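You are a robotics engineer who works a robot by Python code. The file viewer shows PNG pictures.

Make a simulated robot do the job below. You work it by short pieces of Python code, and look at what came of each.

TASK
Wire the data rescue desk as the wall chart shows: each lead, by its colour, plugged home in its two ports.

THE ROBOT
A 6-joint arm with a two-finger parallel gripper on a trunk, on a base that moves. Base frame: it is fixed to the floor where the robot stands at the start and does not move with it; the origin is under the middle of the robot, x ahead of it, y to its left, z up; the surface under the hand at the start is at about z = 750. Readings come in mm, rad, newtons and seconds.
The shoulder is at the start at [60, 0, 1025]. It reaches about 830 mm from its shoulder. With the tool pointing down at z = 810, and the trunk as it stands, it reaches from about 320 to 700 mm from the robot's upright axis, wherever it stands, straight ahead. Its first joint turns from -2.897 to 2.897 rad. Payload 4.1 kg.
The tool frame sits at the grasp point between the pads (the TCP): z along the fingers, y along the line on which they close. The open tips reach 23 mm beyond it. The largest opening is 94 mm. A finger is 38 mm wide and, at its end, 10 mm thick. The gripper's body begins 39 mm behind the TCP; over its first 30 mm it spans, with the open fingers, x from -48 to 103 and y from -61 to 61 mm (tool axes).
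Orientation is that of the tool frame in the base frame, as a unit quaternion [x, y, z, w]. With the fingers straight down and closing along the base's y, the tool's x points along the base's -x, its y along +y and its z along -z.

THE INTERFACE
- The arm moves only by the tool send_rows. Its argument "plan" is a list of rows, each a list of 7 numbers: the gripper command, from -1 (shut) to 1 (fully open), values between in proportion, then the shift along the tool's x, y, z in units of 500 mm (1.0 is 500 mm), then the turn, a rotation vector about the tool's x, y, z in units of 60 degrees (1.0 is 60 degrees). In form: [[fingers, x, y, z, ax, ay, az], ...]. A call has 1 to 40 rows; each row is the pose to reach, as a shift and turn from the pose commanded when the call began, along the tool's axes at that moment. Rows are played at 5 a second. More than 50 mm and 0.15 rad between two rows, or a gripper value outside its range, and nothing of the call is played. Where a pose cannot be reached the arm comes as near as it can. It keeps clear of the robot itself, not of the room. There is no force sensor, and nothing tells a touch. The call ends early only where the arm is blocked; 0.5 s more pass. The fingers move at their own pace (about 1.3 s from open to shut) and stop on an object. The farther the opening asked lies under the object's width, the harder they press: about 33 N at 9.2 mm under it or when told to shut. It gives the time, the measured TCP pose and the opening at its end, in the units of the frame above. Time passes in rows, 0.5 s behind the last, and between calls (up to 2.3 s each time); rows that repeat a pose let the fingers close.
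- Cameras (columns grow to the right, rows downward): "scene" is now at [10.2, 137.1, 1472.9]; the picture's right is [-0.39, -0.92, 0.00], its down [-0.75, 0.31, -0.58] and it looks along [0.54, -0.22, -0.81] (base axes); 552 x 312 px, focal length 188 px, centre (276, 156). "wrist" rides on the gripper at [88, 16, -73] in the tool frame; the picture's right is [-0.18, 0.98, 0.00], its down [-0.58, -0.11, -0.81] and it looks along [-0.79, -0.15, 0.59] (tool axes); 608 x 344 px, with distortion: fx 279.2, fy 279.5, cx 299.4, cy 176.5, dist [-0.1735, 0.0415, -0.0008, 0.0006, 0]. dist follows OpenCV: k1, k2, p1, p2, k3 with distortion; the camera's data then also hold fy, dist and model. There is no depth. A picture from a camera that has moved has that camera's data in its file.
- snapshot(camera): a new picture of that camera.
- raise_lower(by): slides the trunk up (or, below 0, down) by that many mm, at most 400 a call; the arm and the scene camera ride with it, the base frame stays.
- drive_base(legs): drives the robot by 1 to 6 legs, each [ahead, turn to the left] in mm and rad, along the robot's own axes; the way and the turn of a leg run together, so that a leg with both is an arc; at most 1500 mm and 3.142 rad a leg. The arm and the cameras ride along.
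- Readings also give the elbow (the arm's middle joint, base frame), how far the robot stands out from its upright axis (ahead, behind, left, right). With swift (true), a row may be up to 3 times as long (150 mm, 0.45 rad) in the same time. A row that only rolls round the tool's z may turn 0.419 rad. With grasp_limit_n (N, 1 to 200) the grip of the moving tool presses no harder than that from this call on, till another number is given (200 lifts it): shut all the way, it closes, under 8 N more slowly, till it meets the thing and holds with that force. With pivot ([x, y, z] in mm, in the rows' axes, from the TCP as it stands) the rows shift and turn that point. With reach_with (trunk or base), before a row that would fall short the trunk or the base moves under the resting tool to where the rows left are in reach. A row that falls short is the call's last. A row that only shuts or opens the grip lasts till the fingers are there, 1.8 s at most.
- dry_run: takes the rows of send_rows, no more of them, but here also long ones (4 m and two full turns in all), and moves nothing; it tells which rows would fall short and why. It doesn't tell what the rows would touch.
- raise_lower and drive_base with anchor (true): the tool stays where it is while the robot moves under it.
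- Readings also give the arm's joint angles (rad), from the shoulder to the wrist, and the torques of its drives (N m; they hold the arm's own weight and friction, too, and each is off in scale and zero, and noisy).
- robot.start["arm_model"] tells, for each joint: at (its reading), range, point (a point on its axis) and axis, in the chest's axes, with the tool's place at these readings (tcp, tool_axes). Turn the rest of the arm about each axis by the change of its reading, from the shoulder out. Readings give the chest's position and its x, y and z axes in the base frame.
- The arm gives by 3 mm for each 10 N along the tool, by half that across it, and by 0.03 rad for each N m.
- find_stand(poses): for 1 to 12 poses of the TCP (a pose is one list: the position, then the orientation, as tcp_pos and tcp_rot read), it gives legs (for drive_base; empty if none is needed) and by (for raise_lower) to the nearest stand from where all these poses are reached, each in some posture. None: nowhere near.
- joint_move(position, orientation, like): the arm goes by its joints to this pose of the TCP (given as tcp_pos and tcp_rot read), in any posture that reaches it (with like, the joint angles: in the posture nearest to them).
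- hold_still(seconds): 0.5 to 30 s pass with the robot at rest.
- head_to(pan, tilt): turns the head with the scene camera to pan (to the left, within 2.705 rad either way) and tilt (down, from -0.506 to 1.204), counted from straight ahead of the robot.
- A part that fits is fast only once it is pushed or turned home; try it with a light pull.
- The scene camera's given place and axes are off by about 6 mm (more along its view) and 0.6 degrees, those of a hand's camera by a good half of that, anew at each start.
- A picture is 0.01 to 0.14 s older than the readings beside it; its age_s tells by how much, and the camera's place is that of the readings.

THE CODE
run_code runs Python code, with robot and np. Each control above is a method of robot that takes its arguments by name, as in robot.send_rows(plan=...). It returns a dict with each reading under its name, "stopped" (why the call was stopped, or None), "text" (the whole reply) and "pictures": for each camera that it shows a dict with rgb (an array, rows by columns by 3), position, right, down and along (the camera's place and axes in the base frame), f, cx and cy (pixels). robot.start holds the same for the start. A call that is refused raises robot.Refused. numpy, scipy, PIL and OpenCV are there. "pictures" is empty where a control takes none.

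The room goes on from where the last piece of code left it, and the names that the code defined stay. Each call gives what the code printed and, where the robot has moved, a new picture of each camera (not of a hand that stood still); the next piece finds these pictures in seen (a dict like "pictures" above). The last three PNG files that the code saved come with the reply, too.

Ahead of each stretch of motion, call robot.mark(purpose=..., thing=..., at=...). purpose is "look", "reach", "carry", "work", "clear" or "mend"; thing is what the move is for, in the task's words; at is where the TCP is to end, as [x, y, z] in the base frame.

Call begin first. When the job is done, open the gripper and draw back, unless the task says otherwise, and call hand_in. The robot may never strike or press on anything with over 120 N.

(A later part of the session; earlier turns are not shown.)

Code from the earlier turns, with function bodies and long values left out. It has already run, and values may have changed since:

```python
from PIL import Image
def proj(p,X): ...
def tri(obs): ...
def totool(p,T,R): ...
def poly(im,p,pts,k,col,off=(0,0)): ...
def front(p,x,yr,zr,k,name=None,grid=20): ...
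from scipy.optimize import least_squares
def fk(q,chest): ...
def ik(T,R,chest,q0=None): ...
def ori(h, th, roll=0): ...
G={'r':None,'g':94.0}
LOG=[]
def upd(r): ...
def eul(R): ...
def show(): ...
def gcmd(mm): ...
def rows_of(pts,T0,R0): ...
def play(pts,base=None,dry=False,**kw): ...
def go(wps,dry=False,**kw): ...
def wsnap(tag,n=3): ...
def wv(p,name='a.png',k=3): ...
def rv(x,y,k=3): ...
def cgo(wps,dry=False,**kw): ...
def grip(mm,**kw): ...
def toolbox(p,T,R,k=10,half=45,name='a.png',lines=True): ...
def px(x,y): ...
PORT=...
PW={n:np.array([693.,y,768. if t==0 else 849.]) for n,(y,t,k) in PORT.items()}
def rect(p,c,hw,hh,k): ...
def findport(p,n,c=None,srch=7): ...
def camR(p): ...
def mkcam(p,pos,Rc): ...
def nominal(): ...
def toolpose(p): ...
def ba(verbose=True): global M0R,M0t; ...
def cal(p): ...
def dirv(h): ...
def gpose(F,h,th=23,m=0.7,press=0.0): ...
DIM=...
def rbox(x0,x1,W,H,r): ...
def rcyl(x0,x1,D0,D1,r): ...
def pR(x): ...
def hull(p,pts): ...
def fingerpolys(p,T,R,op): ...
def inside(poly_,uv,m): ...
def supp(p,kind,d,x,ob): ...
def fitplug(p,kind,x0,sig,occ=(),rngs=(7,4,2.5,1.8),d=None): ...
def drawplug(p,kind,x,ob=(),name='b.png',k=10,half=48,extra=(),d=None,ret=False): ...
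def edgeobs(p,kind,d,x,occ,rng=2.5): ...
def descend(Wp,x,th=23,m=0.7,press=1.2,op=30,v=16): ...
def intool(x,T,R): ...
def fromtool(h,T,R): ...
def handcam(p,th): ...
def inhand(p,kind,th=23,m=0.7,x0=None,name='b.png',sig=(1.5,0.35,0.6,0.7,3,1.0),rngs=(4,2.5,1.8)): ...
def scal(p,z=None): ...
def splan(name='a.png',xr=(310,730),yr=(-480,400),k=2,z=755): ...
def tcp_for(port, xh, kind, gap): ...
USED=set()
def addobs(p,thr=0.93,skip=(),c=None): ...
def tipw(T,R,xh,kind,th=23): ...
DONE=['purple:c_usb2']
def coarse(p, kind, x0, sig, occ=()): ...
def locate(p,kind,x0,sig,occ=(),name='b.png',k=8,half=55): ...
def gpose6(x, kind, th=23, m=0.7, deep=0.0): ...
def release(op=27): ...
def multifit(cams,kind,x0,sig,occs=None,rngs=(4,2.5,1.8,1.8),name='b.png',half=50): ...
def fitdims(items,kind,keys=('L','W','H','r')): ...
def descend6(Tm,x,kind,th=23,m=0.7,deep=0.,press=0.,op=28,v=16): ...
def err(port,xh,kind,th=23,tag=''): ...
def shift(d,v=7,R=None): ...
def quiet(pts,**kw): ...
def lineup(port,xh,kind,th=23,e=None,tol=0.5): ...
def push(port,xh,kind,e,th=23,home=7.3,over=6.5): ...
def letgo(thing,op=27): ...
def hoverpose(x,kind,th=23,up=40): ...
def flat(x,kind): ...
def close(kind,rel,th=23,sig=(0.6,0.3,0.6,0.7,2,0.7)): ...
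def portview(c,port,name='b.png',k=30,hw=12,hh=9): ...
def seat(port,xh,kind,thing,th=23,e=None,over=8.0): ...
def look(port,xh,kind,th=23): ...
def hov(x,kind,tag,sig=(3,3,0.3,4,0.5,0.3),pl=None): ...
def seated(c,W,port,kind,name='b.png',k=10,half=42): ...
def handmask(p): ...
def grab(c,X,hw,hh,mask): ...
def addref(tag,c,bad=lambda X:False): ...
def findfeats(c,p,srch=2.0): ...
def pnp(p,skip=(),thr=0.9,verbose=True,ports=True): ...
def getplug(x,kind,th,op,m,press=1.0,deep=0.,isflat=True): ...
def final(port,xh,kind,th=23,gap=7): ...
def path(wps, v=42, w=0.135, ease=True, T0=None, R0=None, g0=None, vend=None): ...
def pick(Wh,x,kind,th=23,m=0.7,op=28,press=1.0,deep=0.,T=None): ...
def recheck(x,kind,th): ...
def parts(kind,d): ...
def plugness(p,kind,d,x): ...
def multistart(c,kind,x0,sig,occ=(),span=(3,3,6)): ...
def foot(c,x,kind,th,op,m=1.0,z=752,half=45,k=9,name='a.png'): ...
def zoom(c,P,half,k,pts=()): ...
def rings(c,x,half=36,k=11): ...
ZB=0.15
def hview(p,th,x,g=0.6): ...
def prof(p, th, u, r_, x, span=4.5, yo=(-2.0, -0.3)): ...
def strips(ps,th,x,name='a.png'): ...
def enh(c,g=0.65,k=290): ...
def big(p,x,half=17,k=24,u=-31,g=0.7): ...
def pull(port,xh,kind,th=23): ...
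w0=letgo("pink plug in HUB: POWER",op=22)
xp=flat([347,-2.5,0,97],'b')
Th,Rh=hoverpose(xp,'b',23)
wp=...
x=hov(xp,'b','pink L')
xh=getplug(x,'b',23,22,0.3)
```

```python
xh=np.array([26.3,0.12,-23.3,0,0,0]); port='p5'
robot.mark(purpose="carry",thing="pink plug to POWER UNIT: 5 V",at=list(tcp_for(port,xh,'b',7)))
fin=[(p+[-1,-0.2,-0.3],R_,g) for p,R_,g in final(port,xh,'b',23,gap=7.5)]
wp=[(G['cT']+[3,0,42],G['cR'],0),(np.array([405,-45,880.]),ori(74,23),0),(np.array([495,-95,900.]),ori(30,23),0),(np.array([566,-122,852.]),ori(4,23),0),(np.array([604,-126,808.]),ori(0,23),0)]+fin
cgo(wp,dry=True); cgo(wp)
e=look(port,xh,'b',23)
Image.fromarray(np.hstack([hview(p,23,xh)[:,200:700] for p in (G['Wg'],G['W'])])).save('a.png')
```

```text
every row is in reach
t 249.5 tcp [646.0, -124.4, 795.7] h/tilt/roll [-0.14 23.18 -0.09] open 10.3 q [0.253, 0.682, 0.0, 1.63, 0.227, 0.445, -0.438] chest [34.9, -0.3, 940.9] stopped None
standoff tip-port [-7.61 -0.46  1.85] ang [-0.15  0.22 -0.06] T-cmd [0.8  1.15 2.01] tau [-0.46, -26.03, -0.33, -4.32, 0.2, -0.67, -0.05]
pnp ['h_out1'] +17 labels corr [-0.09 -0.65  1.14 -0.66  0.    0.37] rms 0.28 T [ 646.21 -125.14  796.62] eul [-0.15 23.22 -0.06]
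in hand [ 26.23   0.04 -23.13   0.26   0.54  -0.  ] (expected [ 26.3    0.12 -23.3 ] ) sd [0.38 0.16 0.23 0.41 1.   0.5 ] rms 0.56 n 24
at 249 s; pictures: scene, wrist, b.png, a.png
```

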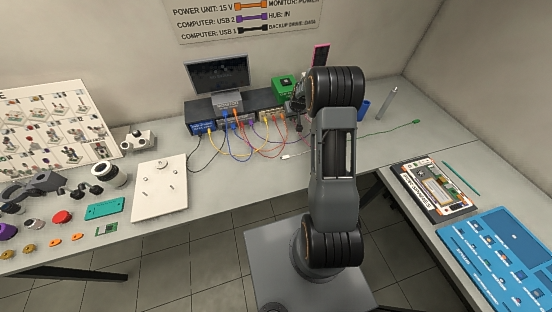

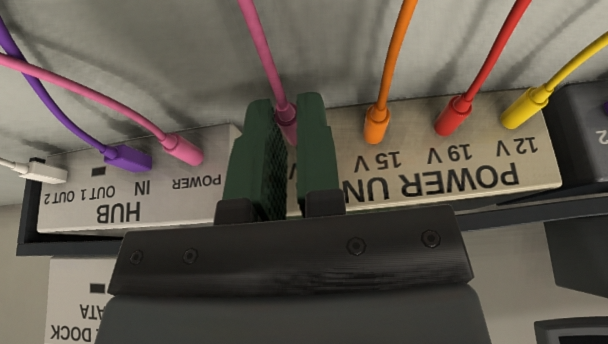

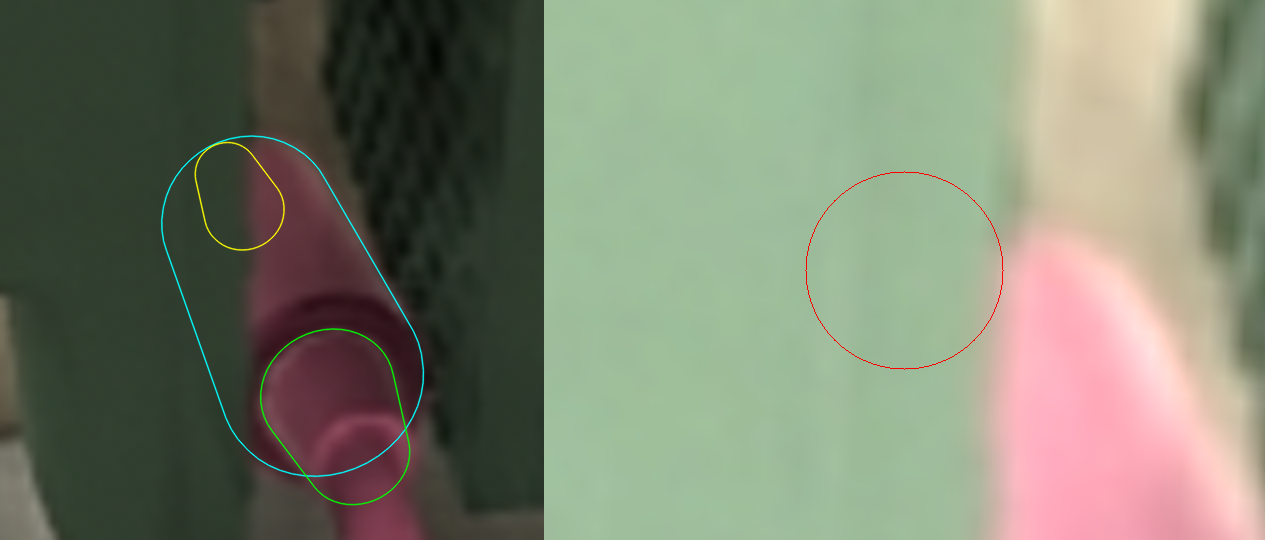

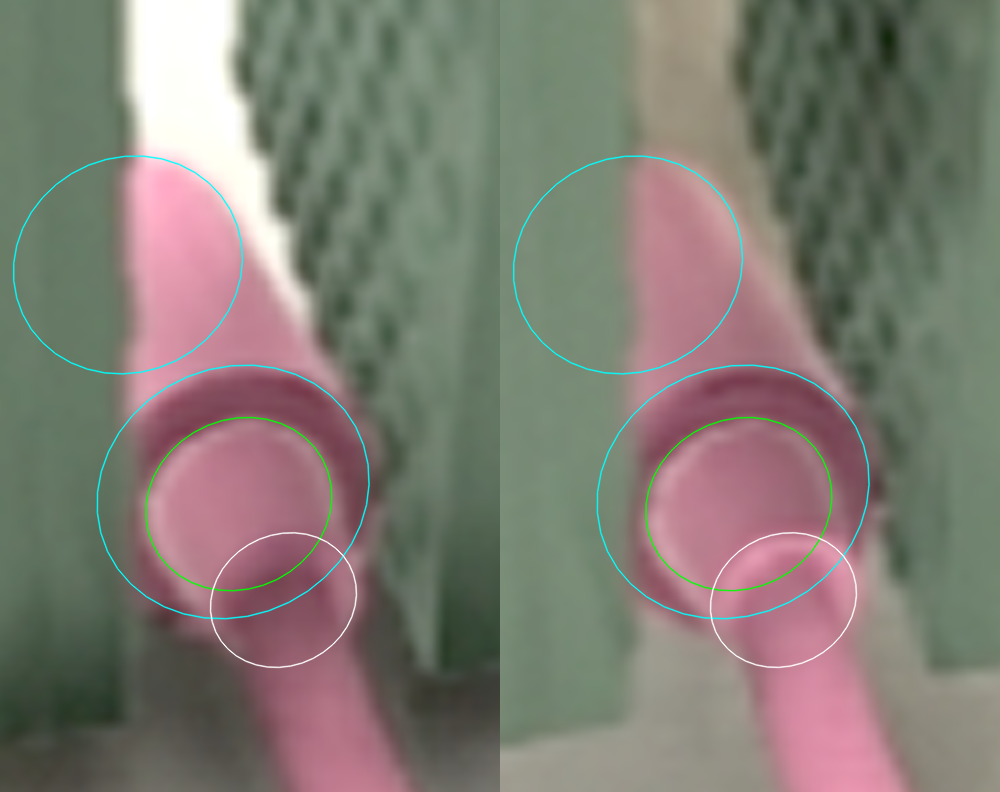

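```python
xh=np.array([26.3,0.08,-23.25,0,0.2,0]); Ws=G['W']
robot.mark(purpose="work",thing="pink plug in POWER UNIT: 5 V",at=list(tcp_for(port,xh,'b',-8.3)))
e=e+[0,-0.04,0.08]; e=lineup(port,xh,'b',23,e,tol=0.45); print(G['r']['chest position'])
if abs(e[1])<0.6 and abs(e[2]-ZB)<0.6:
    shift([-e[0]+6.5,-0.8*e[1],0.8*(ZB-e[2])+0.2],v=3); e=err(port,xh,'b',23,'entered'); print(G['r']['chest position'])
Image.fromarray(np.hstack([hview(p,23,xh)[:,300:610] for p in [Ws]+LOG[-2:]])).save('a.png')
```

```text
lined tip-port [-2.61  0.92  0.26] ang [ 0.01  0.5  -0.07] T-cmd [0.67 1.97 2.08] tau [-0.05, -26.56, -0.26, -4.2, 0.21, -0.67, -0.07]
lined tip-port [-0.56  0.37  0.08] ang [-0.    0.49 -0.05] T-cmd [1.31 2.35 2.01] tau [0.27, -25.81, -0.35, -4.46, 0.11, -0.56, 0.0]
[34.9, -0.3, 940.9]
entered tip-port [ 4.13 -0.08 -0.1 ] ang [-0.02  0.24  0.01] T-cmd [-0.96  2.18  1.72] tau [-1.24, -25.84, -0.29, -5.59, 0.33, -2.05, 0.03]
[33.5, 0.7, 940.9]
at 251 s; pictures: scene, wrist, a.png
```

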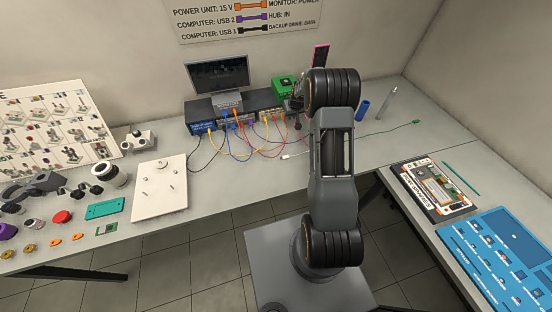

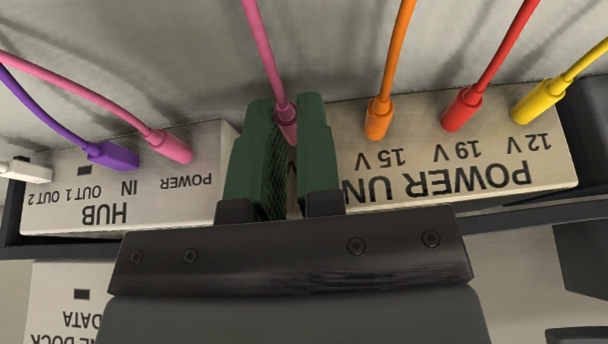

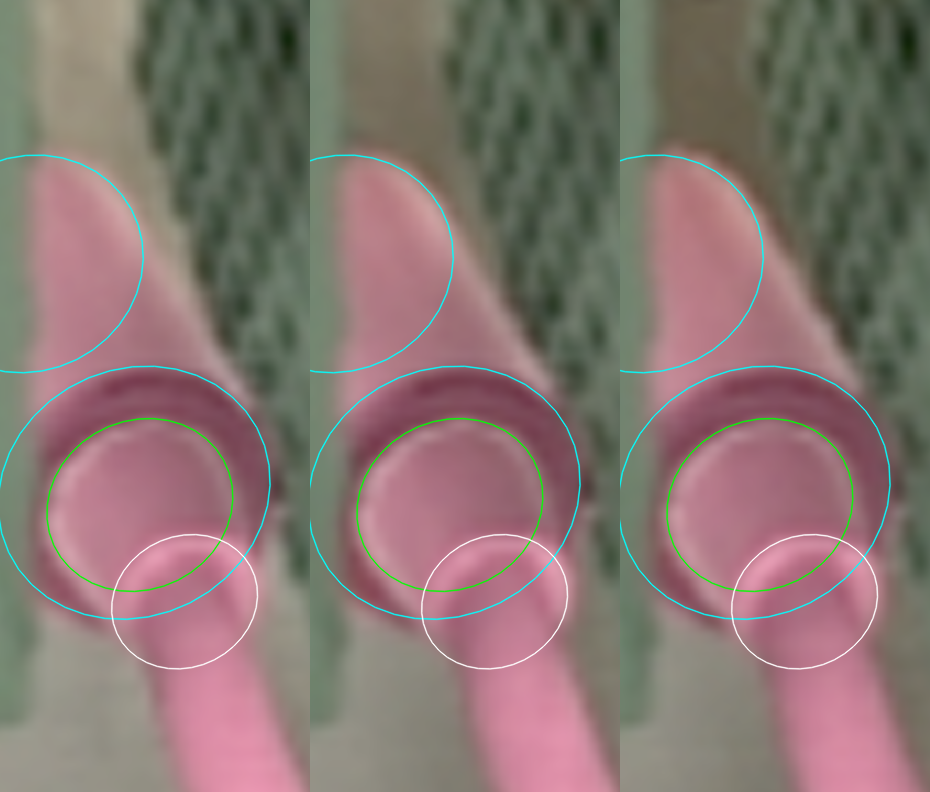

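```python
shift([8.3-e[0]+8.0-2.3,0,0.5],v=3); G['over']=8.0
e=err(port,xh,'b',23,'pushed'); Wp=G['W']
if e[0]>6.8: e2=pull(port,xh,'b',23)
Image.fromarray(np.hstack([hview(p,23,xh)[:,300:610] for p in [Ws]+LOG[-3:]])).save('a.png')
```

```text
pushed tip-port [ 7.93 -0.21 -0.13] ang [0.08 0.12 0.16] T-cmd [-6.99  1.93  1.27] tau [-3.12, -29.72, -0.22, -9.4, 0.94, -4.76, 0.08]
pulled tip-port [ 7.94 -0.21 -0.08] ang [ 0.1   0.72 -0.08] T-cmd [3.84 2.01 0.75] tau [1.04, -25.83, -0.47, -3.45, -0.03, 0.22, -0.04]
at 253 s; pictures: scene, wrist, a.png
```

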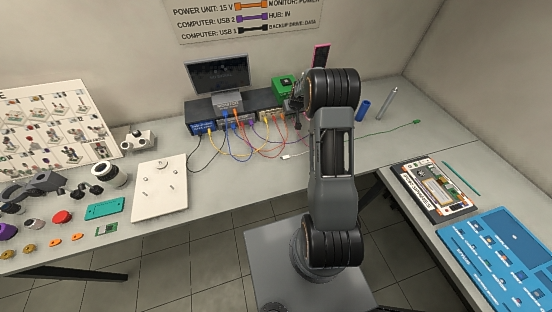

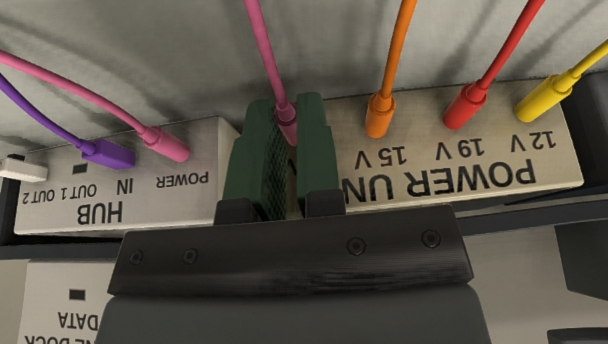

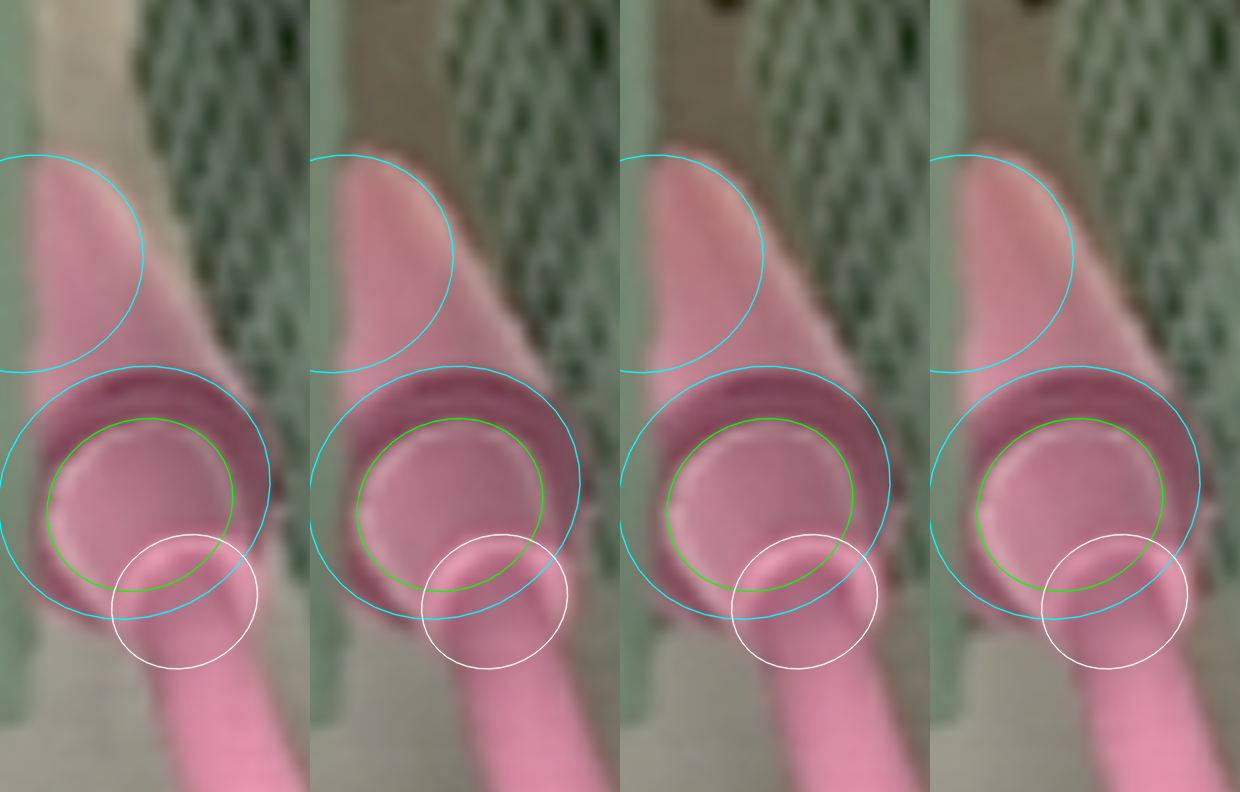

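```python
w0=letgo("pink plug in POWER UNIT: 5 V",op=22)
W=wsnap('released p5',5); T,R,c=pnp(W,skip=(port,))
Image.fromarray(np.hstack([rings(enh(c),np.r_[PW[q],0,0,0],k=8)[:,:] for q in ('p15','p5','h_pow')])[:, :1700]).save('a.png')
seated(c,W,port,'b')
```

```text
pnp ['h_out1', 'dock'] +17 labels corr [-0.55  0.16 -0.27 -0.4   0.27 -0.13] rms 0.29 T [ 659.12 -125.57  794.82] eul [ 0.06 23.13  0.07]
p5 front-port [-0.08  0.01  0.32] ang [ 1.65  4.79 -0.  ] sd [0.76 0.12 0.22 0.37 1.1  0.01] rms 0.39 n 81
at 254 s; pictures: scene, wrist, a.png, b.png
```

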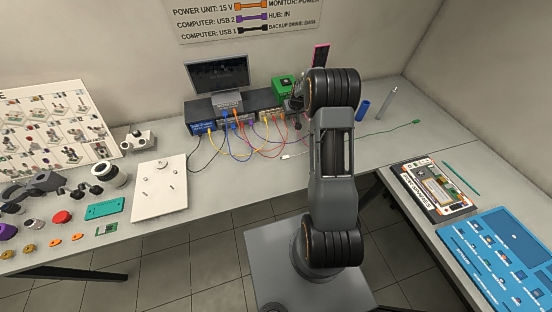

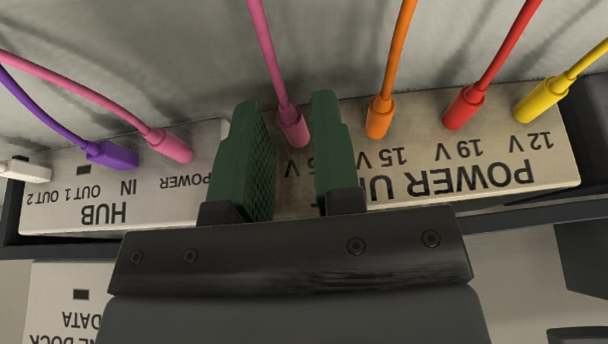

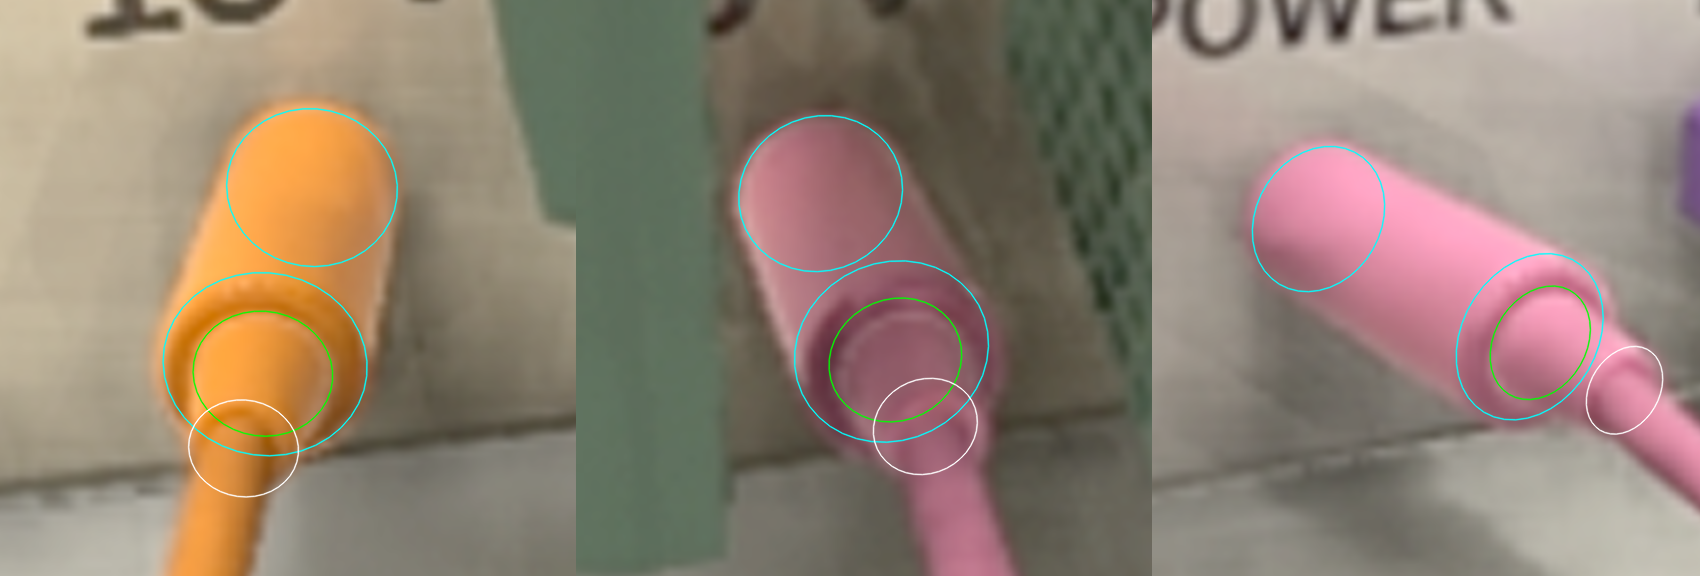

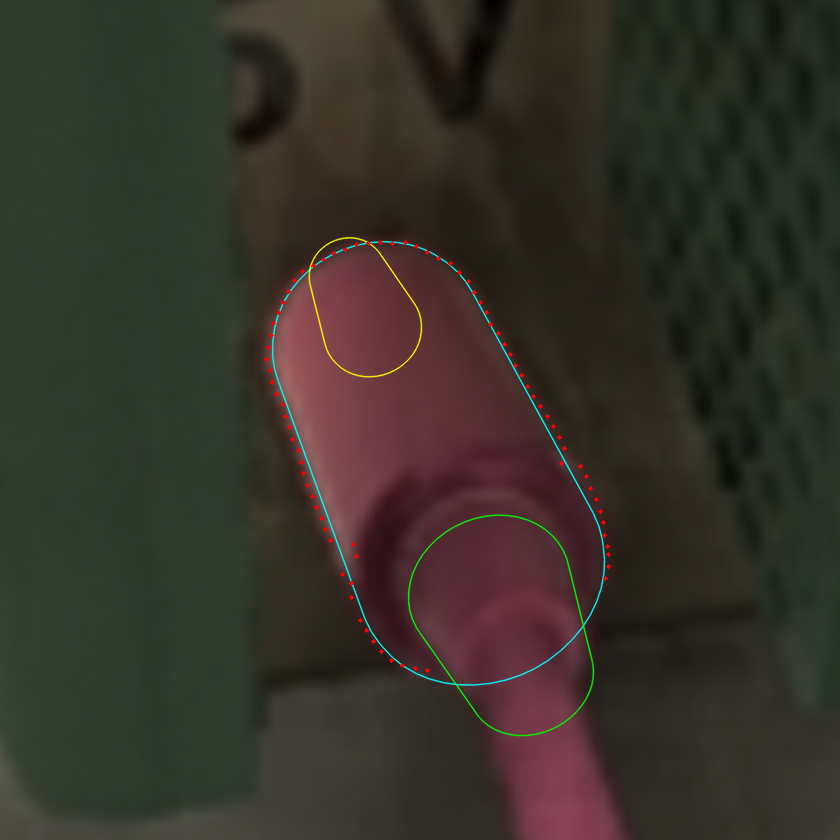

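```python
P=PW['p5']; tg=np.array([659.8,P[1]-0.1,P[2]+20.2]); print(P,T,tg-T)
robot.mark(purpose="work",thing="pink plug in POWER UNIT: 5 V",at=list(tg))
Rg=G['cR']; c1=G['cT']+(tg-T)
quiet([(c1,Rg,22),(c1,Rg,0)])
Wq=wsnap('regrip p5'); T1,R1,c1_=pnp(Wq,skip=(port,)); print(Wq['open'],G['T']-G['cT'],G['r']['joint torques'])
shift([8.5,0,0],v=3)
Wq2=wsnap('repush p5'); T2,R2,c2_=pnp(Wq2,skip=(port,)); print(G['T']-G['cT'],G['r']['joint torques'])
Image.fromarray(np.hstack([rings(enh(cc),np.r_[PW['p5'],0,0,0])[:,200:700] for cc in (c,c1_,c2_)])).save('a.png')
```

```text
[ 688.51 -124.67  771.6 ] [ 659.12 -125.57  794.82] [ 0.68  0.79 -3.02]
pnp ['h_out1', 'dock'] +15 labels corr [ 0.4   0.62 -0.34 -0.41  1.37 -0.13] rms 0.21 T [ 659.47 -124.41  791.69] eul [ 0.06 23.1   0.05]
10.4 [0.92 0.91 1.14] [-0.22, -26.46, -0.31, -4.46, 0.11, -0.52, 0.03]
pnp ['h_out1', 'dock'] +15 labels corr [-0.59  0.53  0.15  0.1  -0.15  0.79] rms 0.22 T [ 661.08 -124.71  792.11] eul [ 0.01 22.19  0.19]
[-5.88  1.51  1.44] [-3.02, -27.67, -0.34, -8.58, 0.89, -4.28, -0.06]
at 256 s; pictures: scene, wrist, a.png
```

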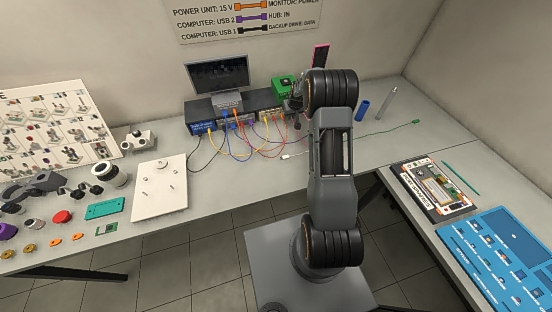

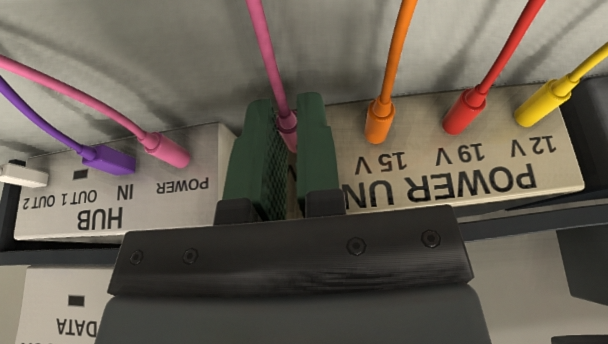

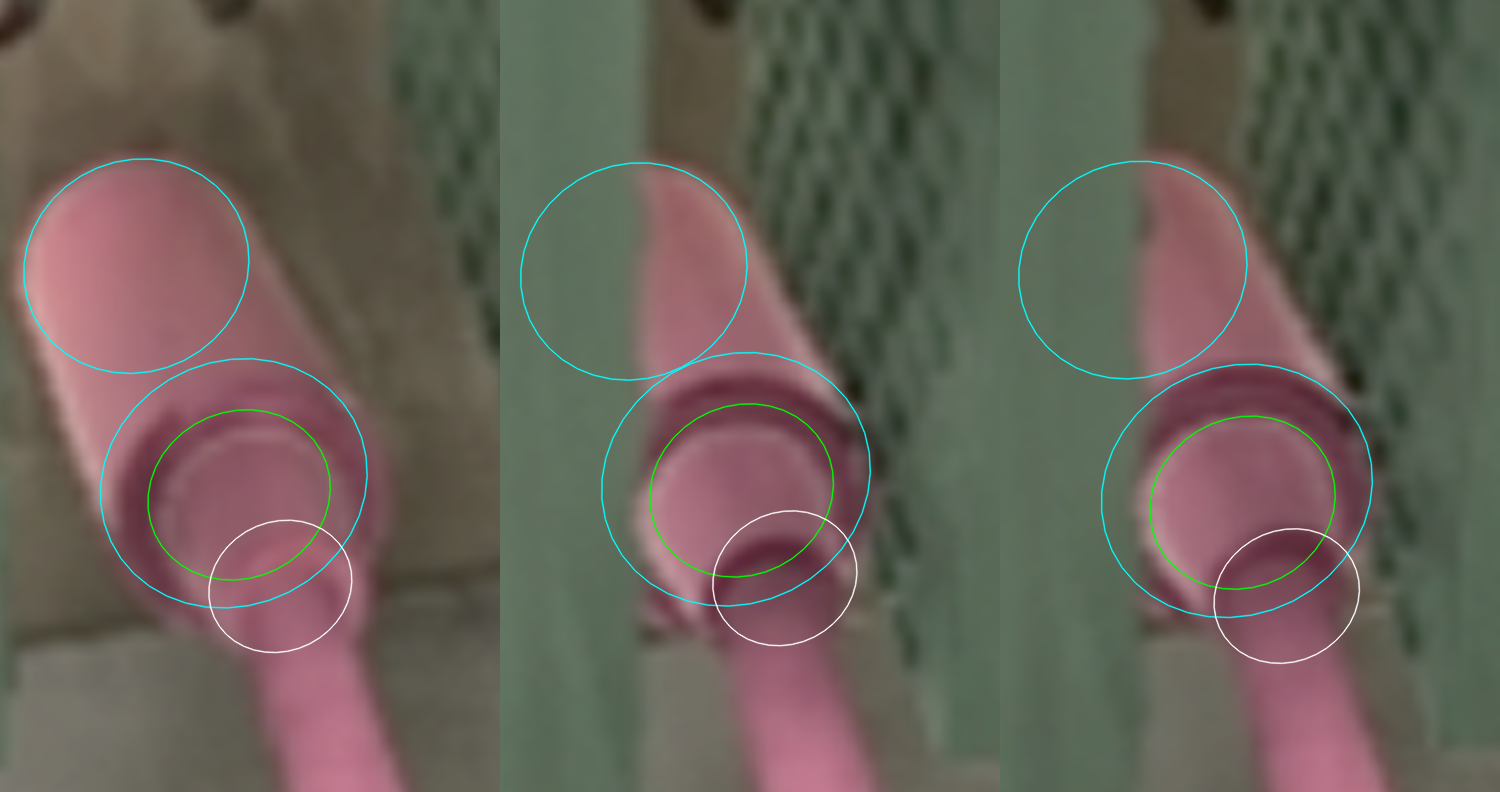

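```python
shift([2.0,0,0],v=3); Wq3=wsnap('repush2 p5'); T3_,R3_,c3_=pnp(Wq3,skip=(port,)); print(G['T']-G['cT'],G['r']['joint torques'])
shift([-(G['cT'][0]-G['T'][0])-4.3,0,0],v=5); Wq4=wsnap('pulled p5'); T4_,R4_,c4_=pnp(Wq4,skip=(port,)); print(G['T']-G['cT'],G['r']['joint torques'])
USED.add('p5'); DONE.append("pink plug in POWER UNIT: 5 V")
w0=letgo("pink plug in POWER UNIT: 5 V",op=22)
W=wsnap('released p5',5); T,R,c=pnp(W,skip=(port,))
Image.fromarray(np.hstack([rings(enh(c),np.r_[PW[q],0,0,0],k=8)[:,:] for q in ('p15','p5','h_pow')])[:, :1700]).save('a.png')
S=splan('c.png',xr=(300,730),yr=(-420,130),k=2.4)
```

```text
pnp ['h_out1', 'dock'] +14 labels corr [-0.55  0.57  0.13  0.26  0.55  0.48] rms 0.22 T [ 661.27 -124.76  791.94] eul [-0.01 22.15  0.25]
[-7.78  1.41  1.34] [-5.85, -29.99, -0.31, -9.57, 1.44, -5.7, -0.03]
pnp ['h_out1', 'dock'] +15 labels corr [-0.17 -0.53  0.05  1.58  1.1   0.02] rms 0.22 T [ 660.79 -124.69  791.27] eul [ 0.09 23.24 -0.02]
[3.7  2.51 0.34] [1.07, -25.91, -0.3, -3.48, -0.02, 0.26, -0.03]
pnp ['h_out1', 'dock'] +15 labels corr [ 0.34 -0.59 -0.48  0.89  0.93 -0.18] rms 0.22 T [ 658.32 -124.71  791.24] eul [ 0.06 23.31 -0.02]
at 259 s; pictures: scene, wrist, a.png, c.png
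```

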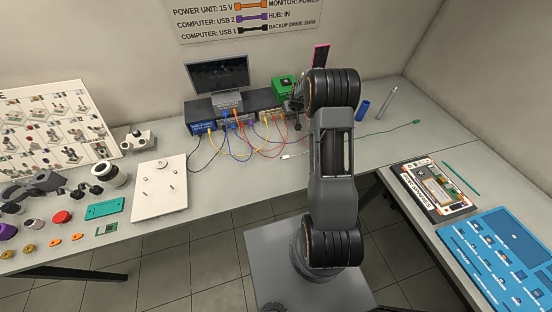

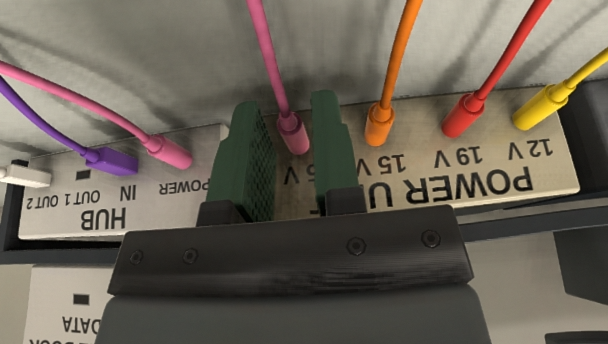

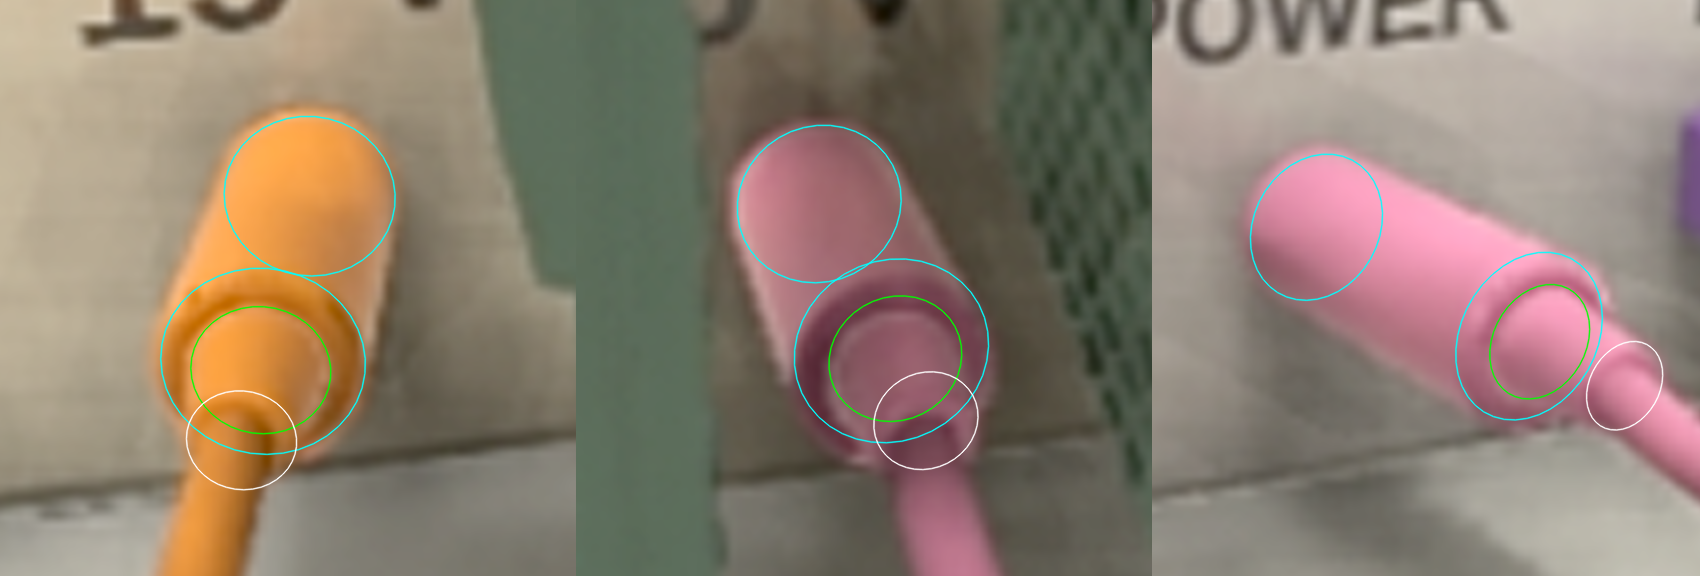

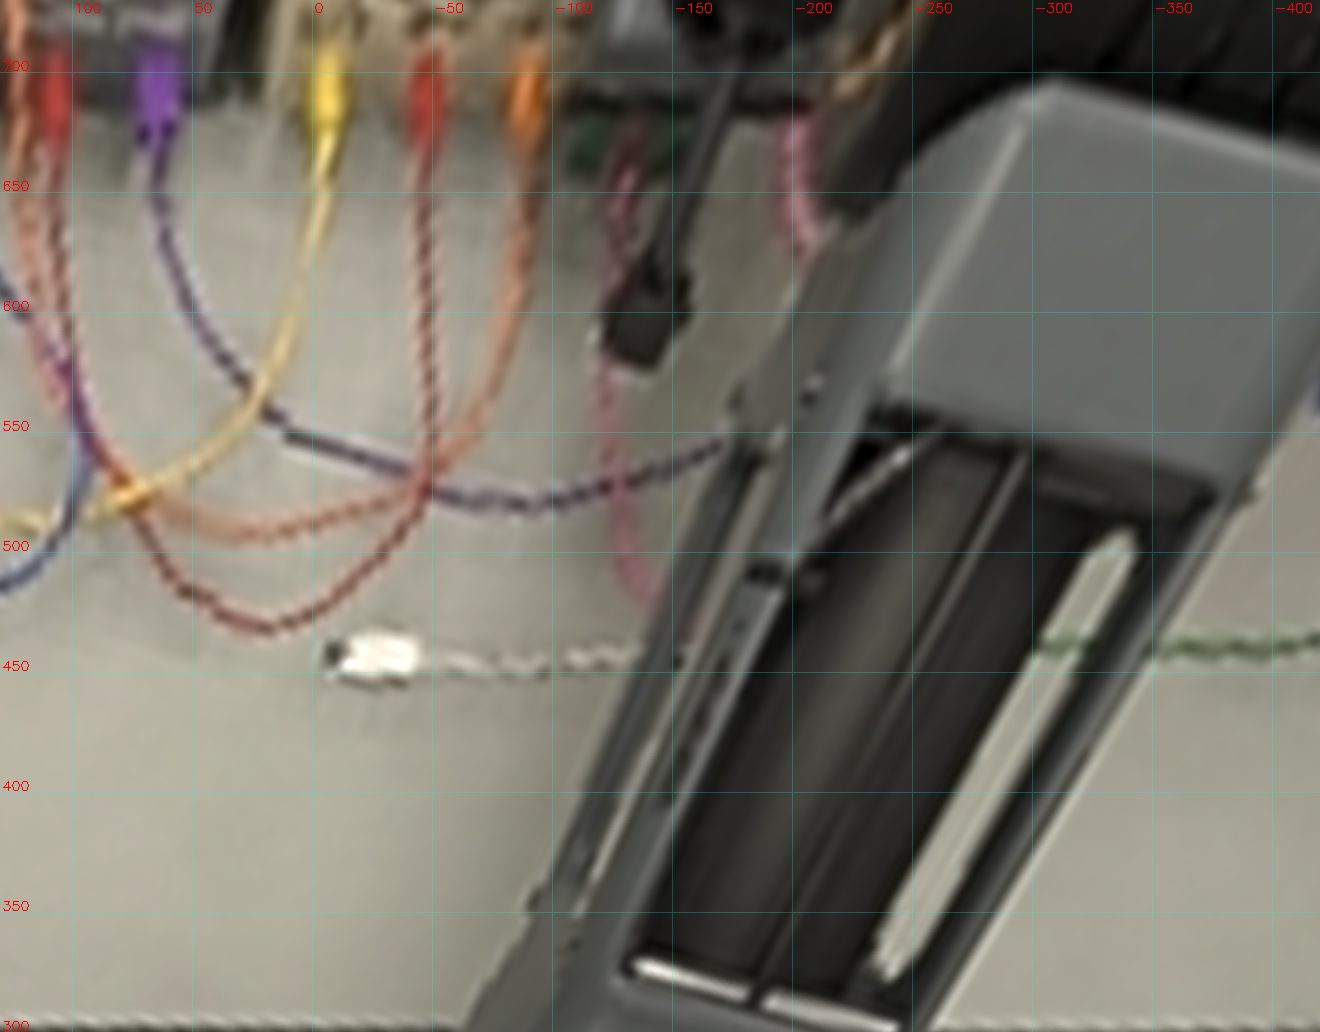

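```python
CAMS={}
def camof(i):
    if i not in CAMS:
        T,R,c=pnp(LOG[i],verbose=False); CAMS[i]=(c,T,R,G['nob'])
    return CAMS[i]
HM=np.array([[121,226],[456,200],[477,280],[495,344],[90,344],[104,290]],float)
def depthfit(port,kind,idx,show=None,maxd=260):
    P=PW[port]; cams=[];occs=[];used=[]
    for i in idx:
        c,T,R,nob=camof(i)
        if sum(nob)<6 or np.linalg.norm(c['position']-P)>maxd: continue
        uv=proj(c,np.array([P,P-[28,0,0]])); m=handmask(LOG[i])
        if (uv[:,0]<12).any() or (uv[:,0]>596).any() or (uv[:,1]<12).any() or (uv[:,1]>332).any(): continue
        if m[uv[:,1].astype(int),uv[:,0].astype(int)].any(): continue
        cams.append(c); occs.append(fingerpolys(cal(LOG[i]),*toolpose(LOG[i]),LOG[i]['open'])+[HM]); used.append(i)
    if not cams: print(port,'no view'); return
    d=DIM[kind]; x0=np.r_[P,0,0,0]; x=x0.copy(); sig=np.array([2,0.3,0.3,1.5,2.5,0.01 if kind=='b' else 1.0]); dl=0
    for rng in (2.5,2,1.8):
        obs=[edgeobs(p,kind,d,x,o,rng) for p,o in zip(cams,occs)]; ok=[j for j,o in enumerate(obs) if len(o)>10]
        f=lambda z:np.r_[(lambda r:np.sign(r)*np.sqrt(2*(np.sqrt(1+r*r)-1)))((np.concatenate([supp(cams[j],kind,d,z[:6],obs[j]) for j in ok])+z[6])/0.3)*0.35,(z[:6]-x0)/sig,z[6]/0.5]
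        s=least_squares(f,np.r_[x,dl]); x=s.x[:6]; dl=s.x[6]
    print('%-8s'%port,'front-port',(x[:3]-P).round(2),'yaw/pitch',x[3:5].round(1),'dil %.2f'%dl,'sd',np.sqrt(np.diag(np.linalg.inv(s.jac.T@s.jac)))[:3].round(2),'views',used)
    if show:
        sel=[ok[int(k)] for k in np.linspace(0,len(ok)-1,min(4,len(ok)))]
        Image.fromarray(np.hstack([drawplug(enh(cams[j]),kind,x,obs[j],k=6,half=34,ret=True) for j in sel])).save(show)
    return x
VW=[20,26,30,33,37,41,46,51,59,63,69,72,76,80,88,92,96,101,105,109,115,122,131,135,143,147,151,155,161,166]
START={'c_usb2':17,'h_in':27,'bk_data':34,'c_usb1':42,'c_pow':55,'p19':64,'p15':73,'h_out2':81,'c_vid':93,'m_pow':101,'m_vid':109,'bk_pow':131,'p12':143,'h_pow':151,'p5':166}
for q,s0 in START.items():
    depthfit(q,PORT[q][2],[i for i in VW if i>=s0],show={'c_vid':'a.png','c_usb1':'b.png','c_pow':'c.png'}.get(q))
```

```text
c_usb2   front-port [-0.17 -0.05 -0.04] yaw/pitch [-0.3  0.7] dil 0.23 sd [0.05 0.06 0.05] views [37, 41, 59, 63, 69, 88, 92, 96, 101, 105, 109, 135, 143]
h_in     front-port [0.03 0.06 0.09] yaw/pitch [-0.2 -0.2] dil 0.15 sd [0.08 0.08 0.05] views [69, 72, 76, 80, 155, 161, 166]
bk_data  front-port [-0.81  0.07  0.31] yaw/pitch [-0.1  0.3] dil -0.13 sd [0.13 0.11 0.09] views [37, 41, 88, 115, 122, 131]
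c_usb1   front-port [-0.04  0.28  0.06] yaw/pitch [-0.1  0. ] dil 0.02 sd [0.09 0.07 0.07] views [46, 51, 88, 92, 96, 105, 115, 131]
c_pow    front-port [-0.01  0.05 -0.13] yaw/pitch [0.3 1.1] dil 0.18 sd [0.08 0.05 0.06] views [59, 96, 101, 105, 109, 115, 122, 131, 135, 143]
p19      front-port [-0.01  0.02  0.3 ] yaw/pitch [-0.1  0.4] dil -0.00 sd [0.16 0.08 0.1 ] views [69, 72, 147, 155, 161, 166]
p15      front-port [0.03 0.01 0.21] yaw/pitch [0.  0.1] dil 0.17 sd [0.11 0.06 0.06] views [135, 143, 147, 151, 155, 161, 166]
h_out2   front-port [ 0.24 -0.05  0.12] yaw/pitch [ 0.  -0.8] dil -0.05 sd [0.34 0.27 0.16] views [147, 151]
c_vid    front-port [-0.21  0.19  0.12] yaw/pitch [-0.   0.5] dil 0.29 sd [0.07 0.06 0.08] views [96, 105, 109, 115, 122, 131, 135]
m_pow    front-port [-0.5   0.06 -0.17] yaw/pitch [ 0. -0.] dil 0.16 sd [0.2  0.1  0.09] views [101, 115, 131]
m_vid    front-port [ 0.67 -0.06  0.06] yaw/pitch [1.1 3.8] dil -0.13 sd [0.56 0.15 0.28] views [109]
bk_pow   front-port [-0.36 -0.09  0.02] yaw/pitch [0.5 3. ] dil 0.34 sd [0.61 0.13 0.28] views [131]
p12      front-port [-0.28 -0.08 -0.16] yaw/pitch [-0.7  0.7] dil 0.31 sd [0.13 0.08 0.1 ] views [143, 155, 161, 166]
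h_pow    front-port [ 0.29  0.12 -0.08] yaw/pitch [0.5 0.5] dil 0.35 sd [0.19 0.12 0.1 ] views [151, 155, 161, 166]
p5       front-port [0.23 0.14 0.04] yaw/pitch [0.4 3.1] dil 0.45 sd [0.84 0.13 0.27] views [166]
at 259 s; pictures: b.png, c.png, a.png
```

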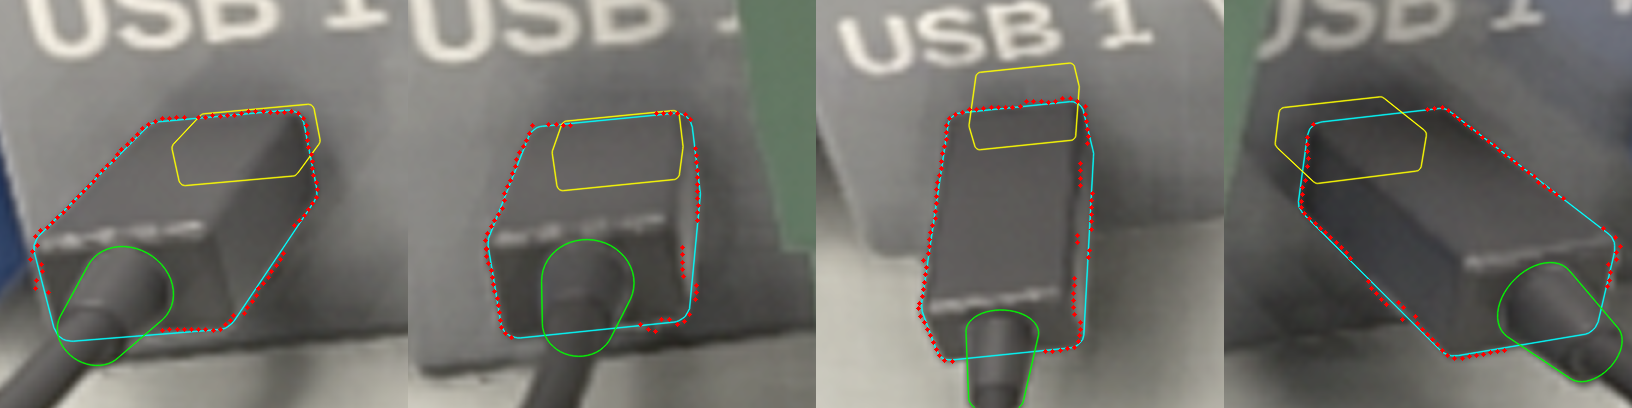

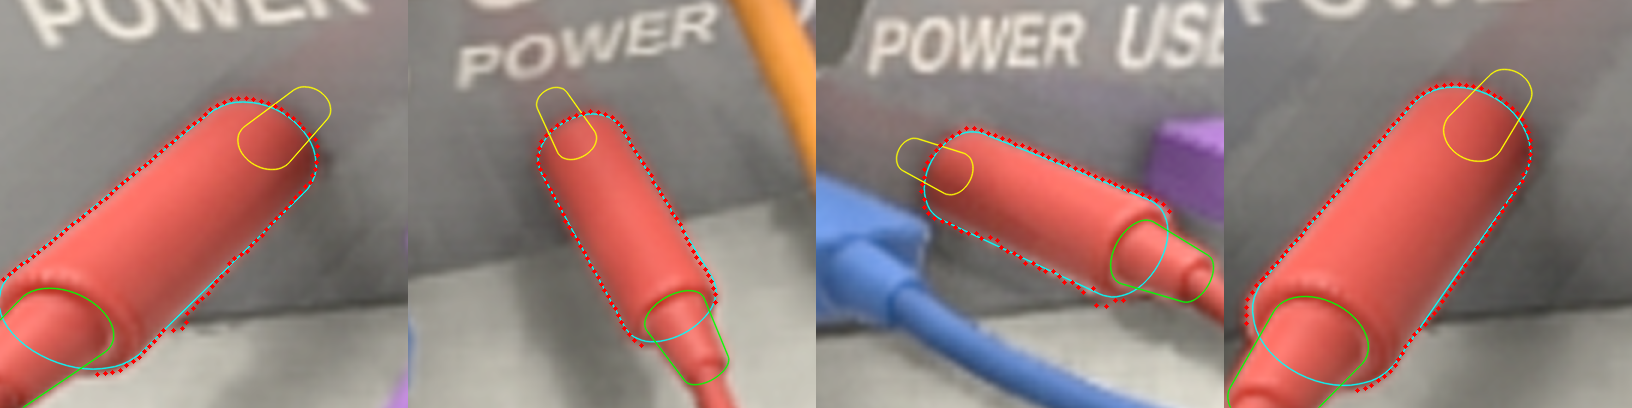

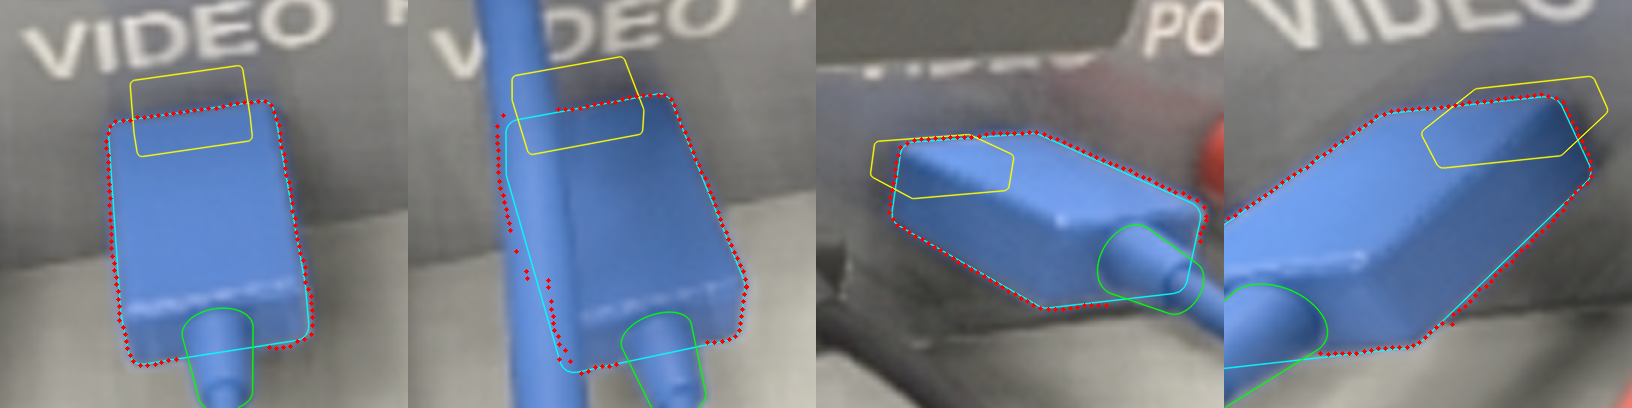

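```python
x=depthfit('bk_data','u',[37,41,88,92,96,105,109,115,121,122,131],show='a.png')
ims=[drawplug(enh(camof(i)[0],0.55,330),'u',np.r_[PW['bk_data'],0,0,0],k=7,half=29,ret=True) for i in (37,41,105,131)]
Image.fromarray(np.hstack(ims)).save('b.png')
for i in (30,31,32,33): print(LOG[i]['tag'],camof(i)[1],eul(camof(i)[2]),camof(i)[3])
print(PW['bk_data'],PW['bk_pow'],PW['c_usb1'])
x2=inhand(LOG[29],'u',23,name=None); x2=inhand(LOG[33],'u',23,name='c.png')
for i in (40,41): print(LOG[i]['tag'],camof(i)[1],eul(camof(i)[2]),camof(i)[3])
x2=inhand(LOG[36],'u',23,name=None)
```

```text
bk_data  front-port [-0.78  0.11  0.3 ] yaw/pitch [-0.1  0.2] dil -0.13 sd [0.14 0.09 0.07] views [37, 41, 88, 115, 121, 122, 131]
standoff bk_data [644.7  298.82 796.43] [ 0.12 23.12 -0.08] (0, 15)
lined bk_data [648.3  297.54 795.3 ] [ 0.2  23.1  -0.03] (0, 15)
pushed bk_data [660.88 297.69 796.08] [ 0.07 22.22 -0.22] (0, 15)
pulled bk_data [660.64 297.27 795.42] [ 0.1  23.31  0.22] (0, 15)
[688.72 297.64 771.6 ] [688.7  256.93 771.6 ] [688.67 190.64 771.6 ]
in hand [ 27.96   0.24 -23.7   -0.19   0.14  -0.05] (expected [ 27.18   0.   -23.65] ) sd [0.96 0.21 0.35 0.46 0.78 0.85] rms 0.40 n 39
in hand [ 25.2   -0.1  -24.62   0.01  -3.09   0.09] (expected [ 27.18   0.   -23.65] ) sd [0.98 0.29 0.4  0.61 0.94 0.95] rms 0.54 n 16
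pushed c_usb1 [661.07 190.72 795.81] [-0.09 22.29 -0.2 ] (0, 17)
pulled c_usb1 [660.6  190.56 795.31] [ 0.03 23.23  0.05] (0, 16)
in hand [ 28.26   0.48 -23.78   0.13   0.72   0.8 ] (expected [ 27.18   0.   -23.65] ) sd [0.98 0.2  0.35 0.41 0.9  0.82] rms 0.25 n 44
at 259 s; pictures: a.png, b.png, c.png
```

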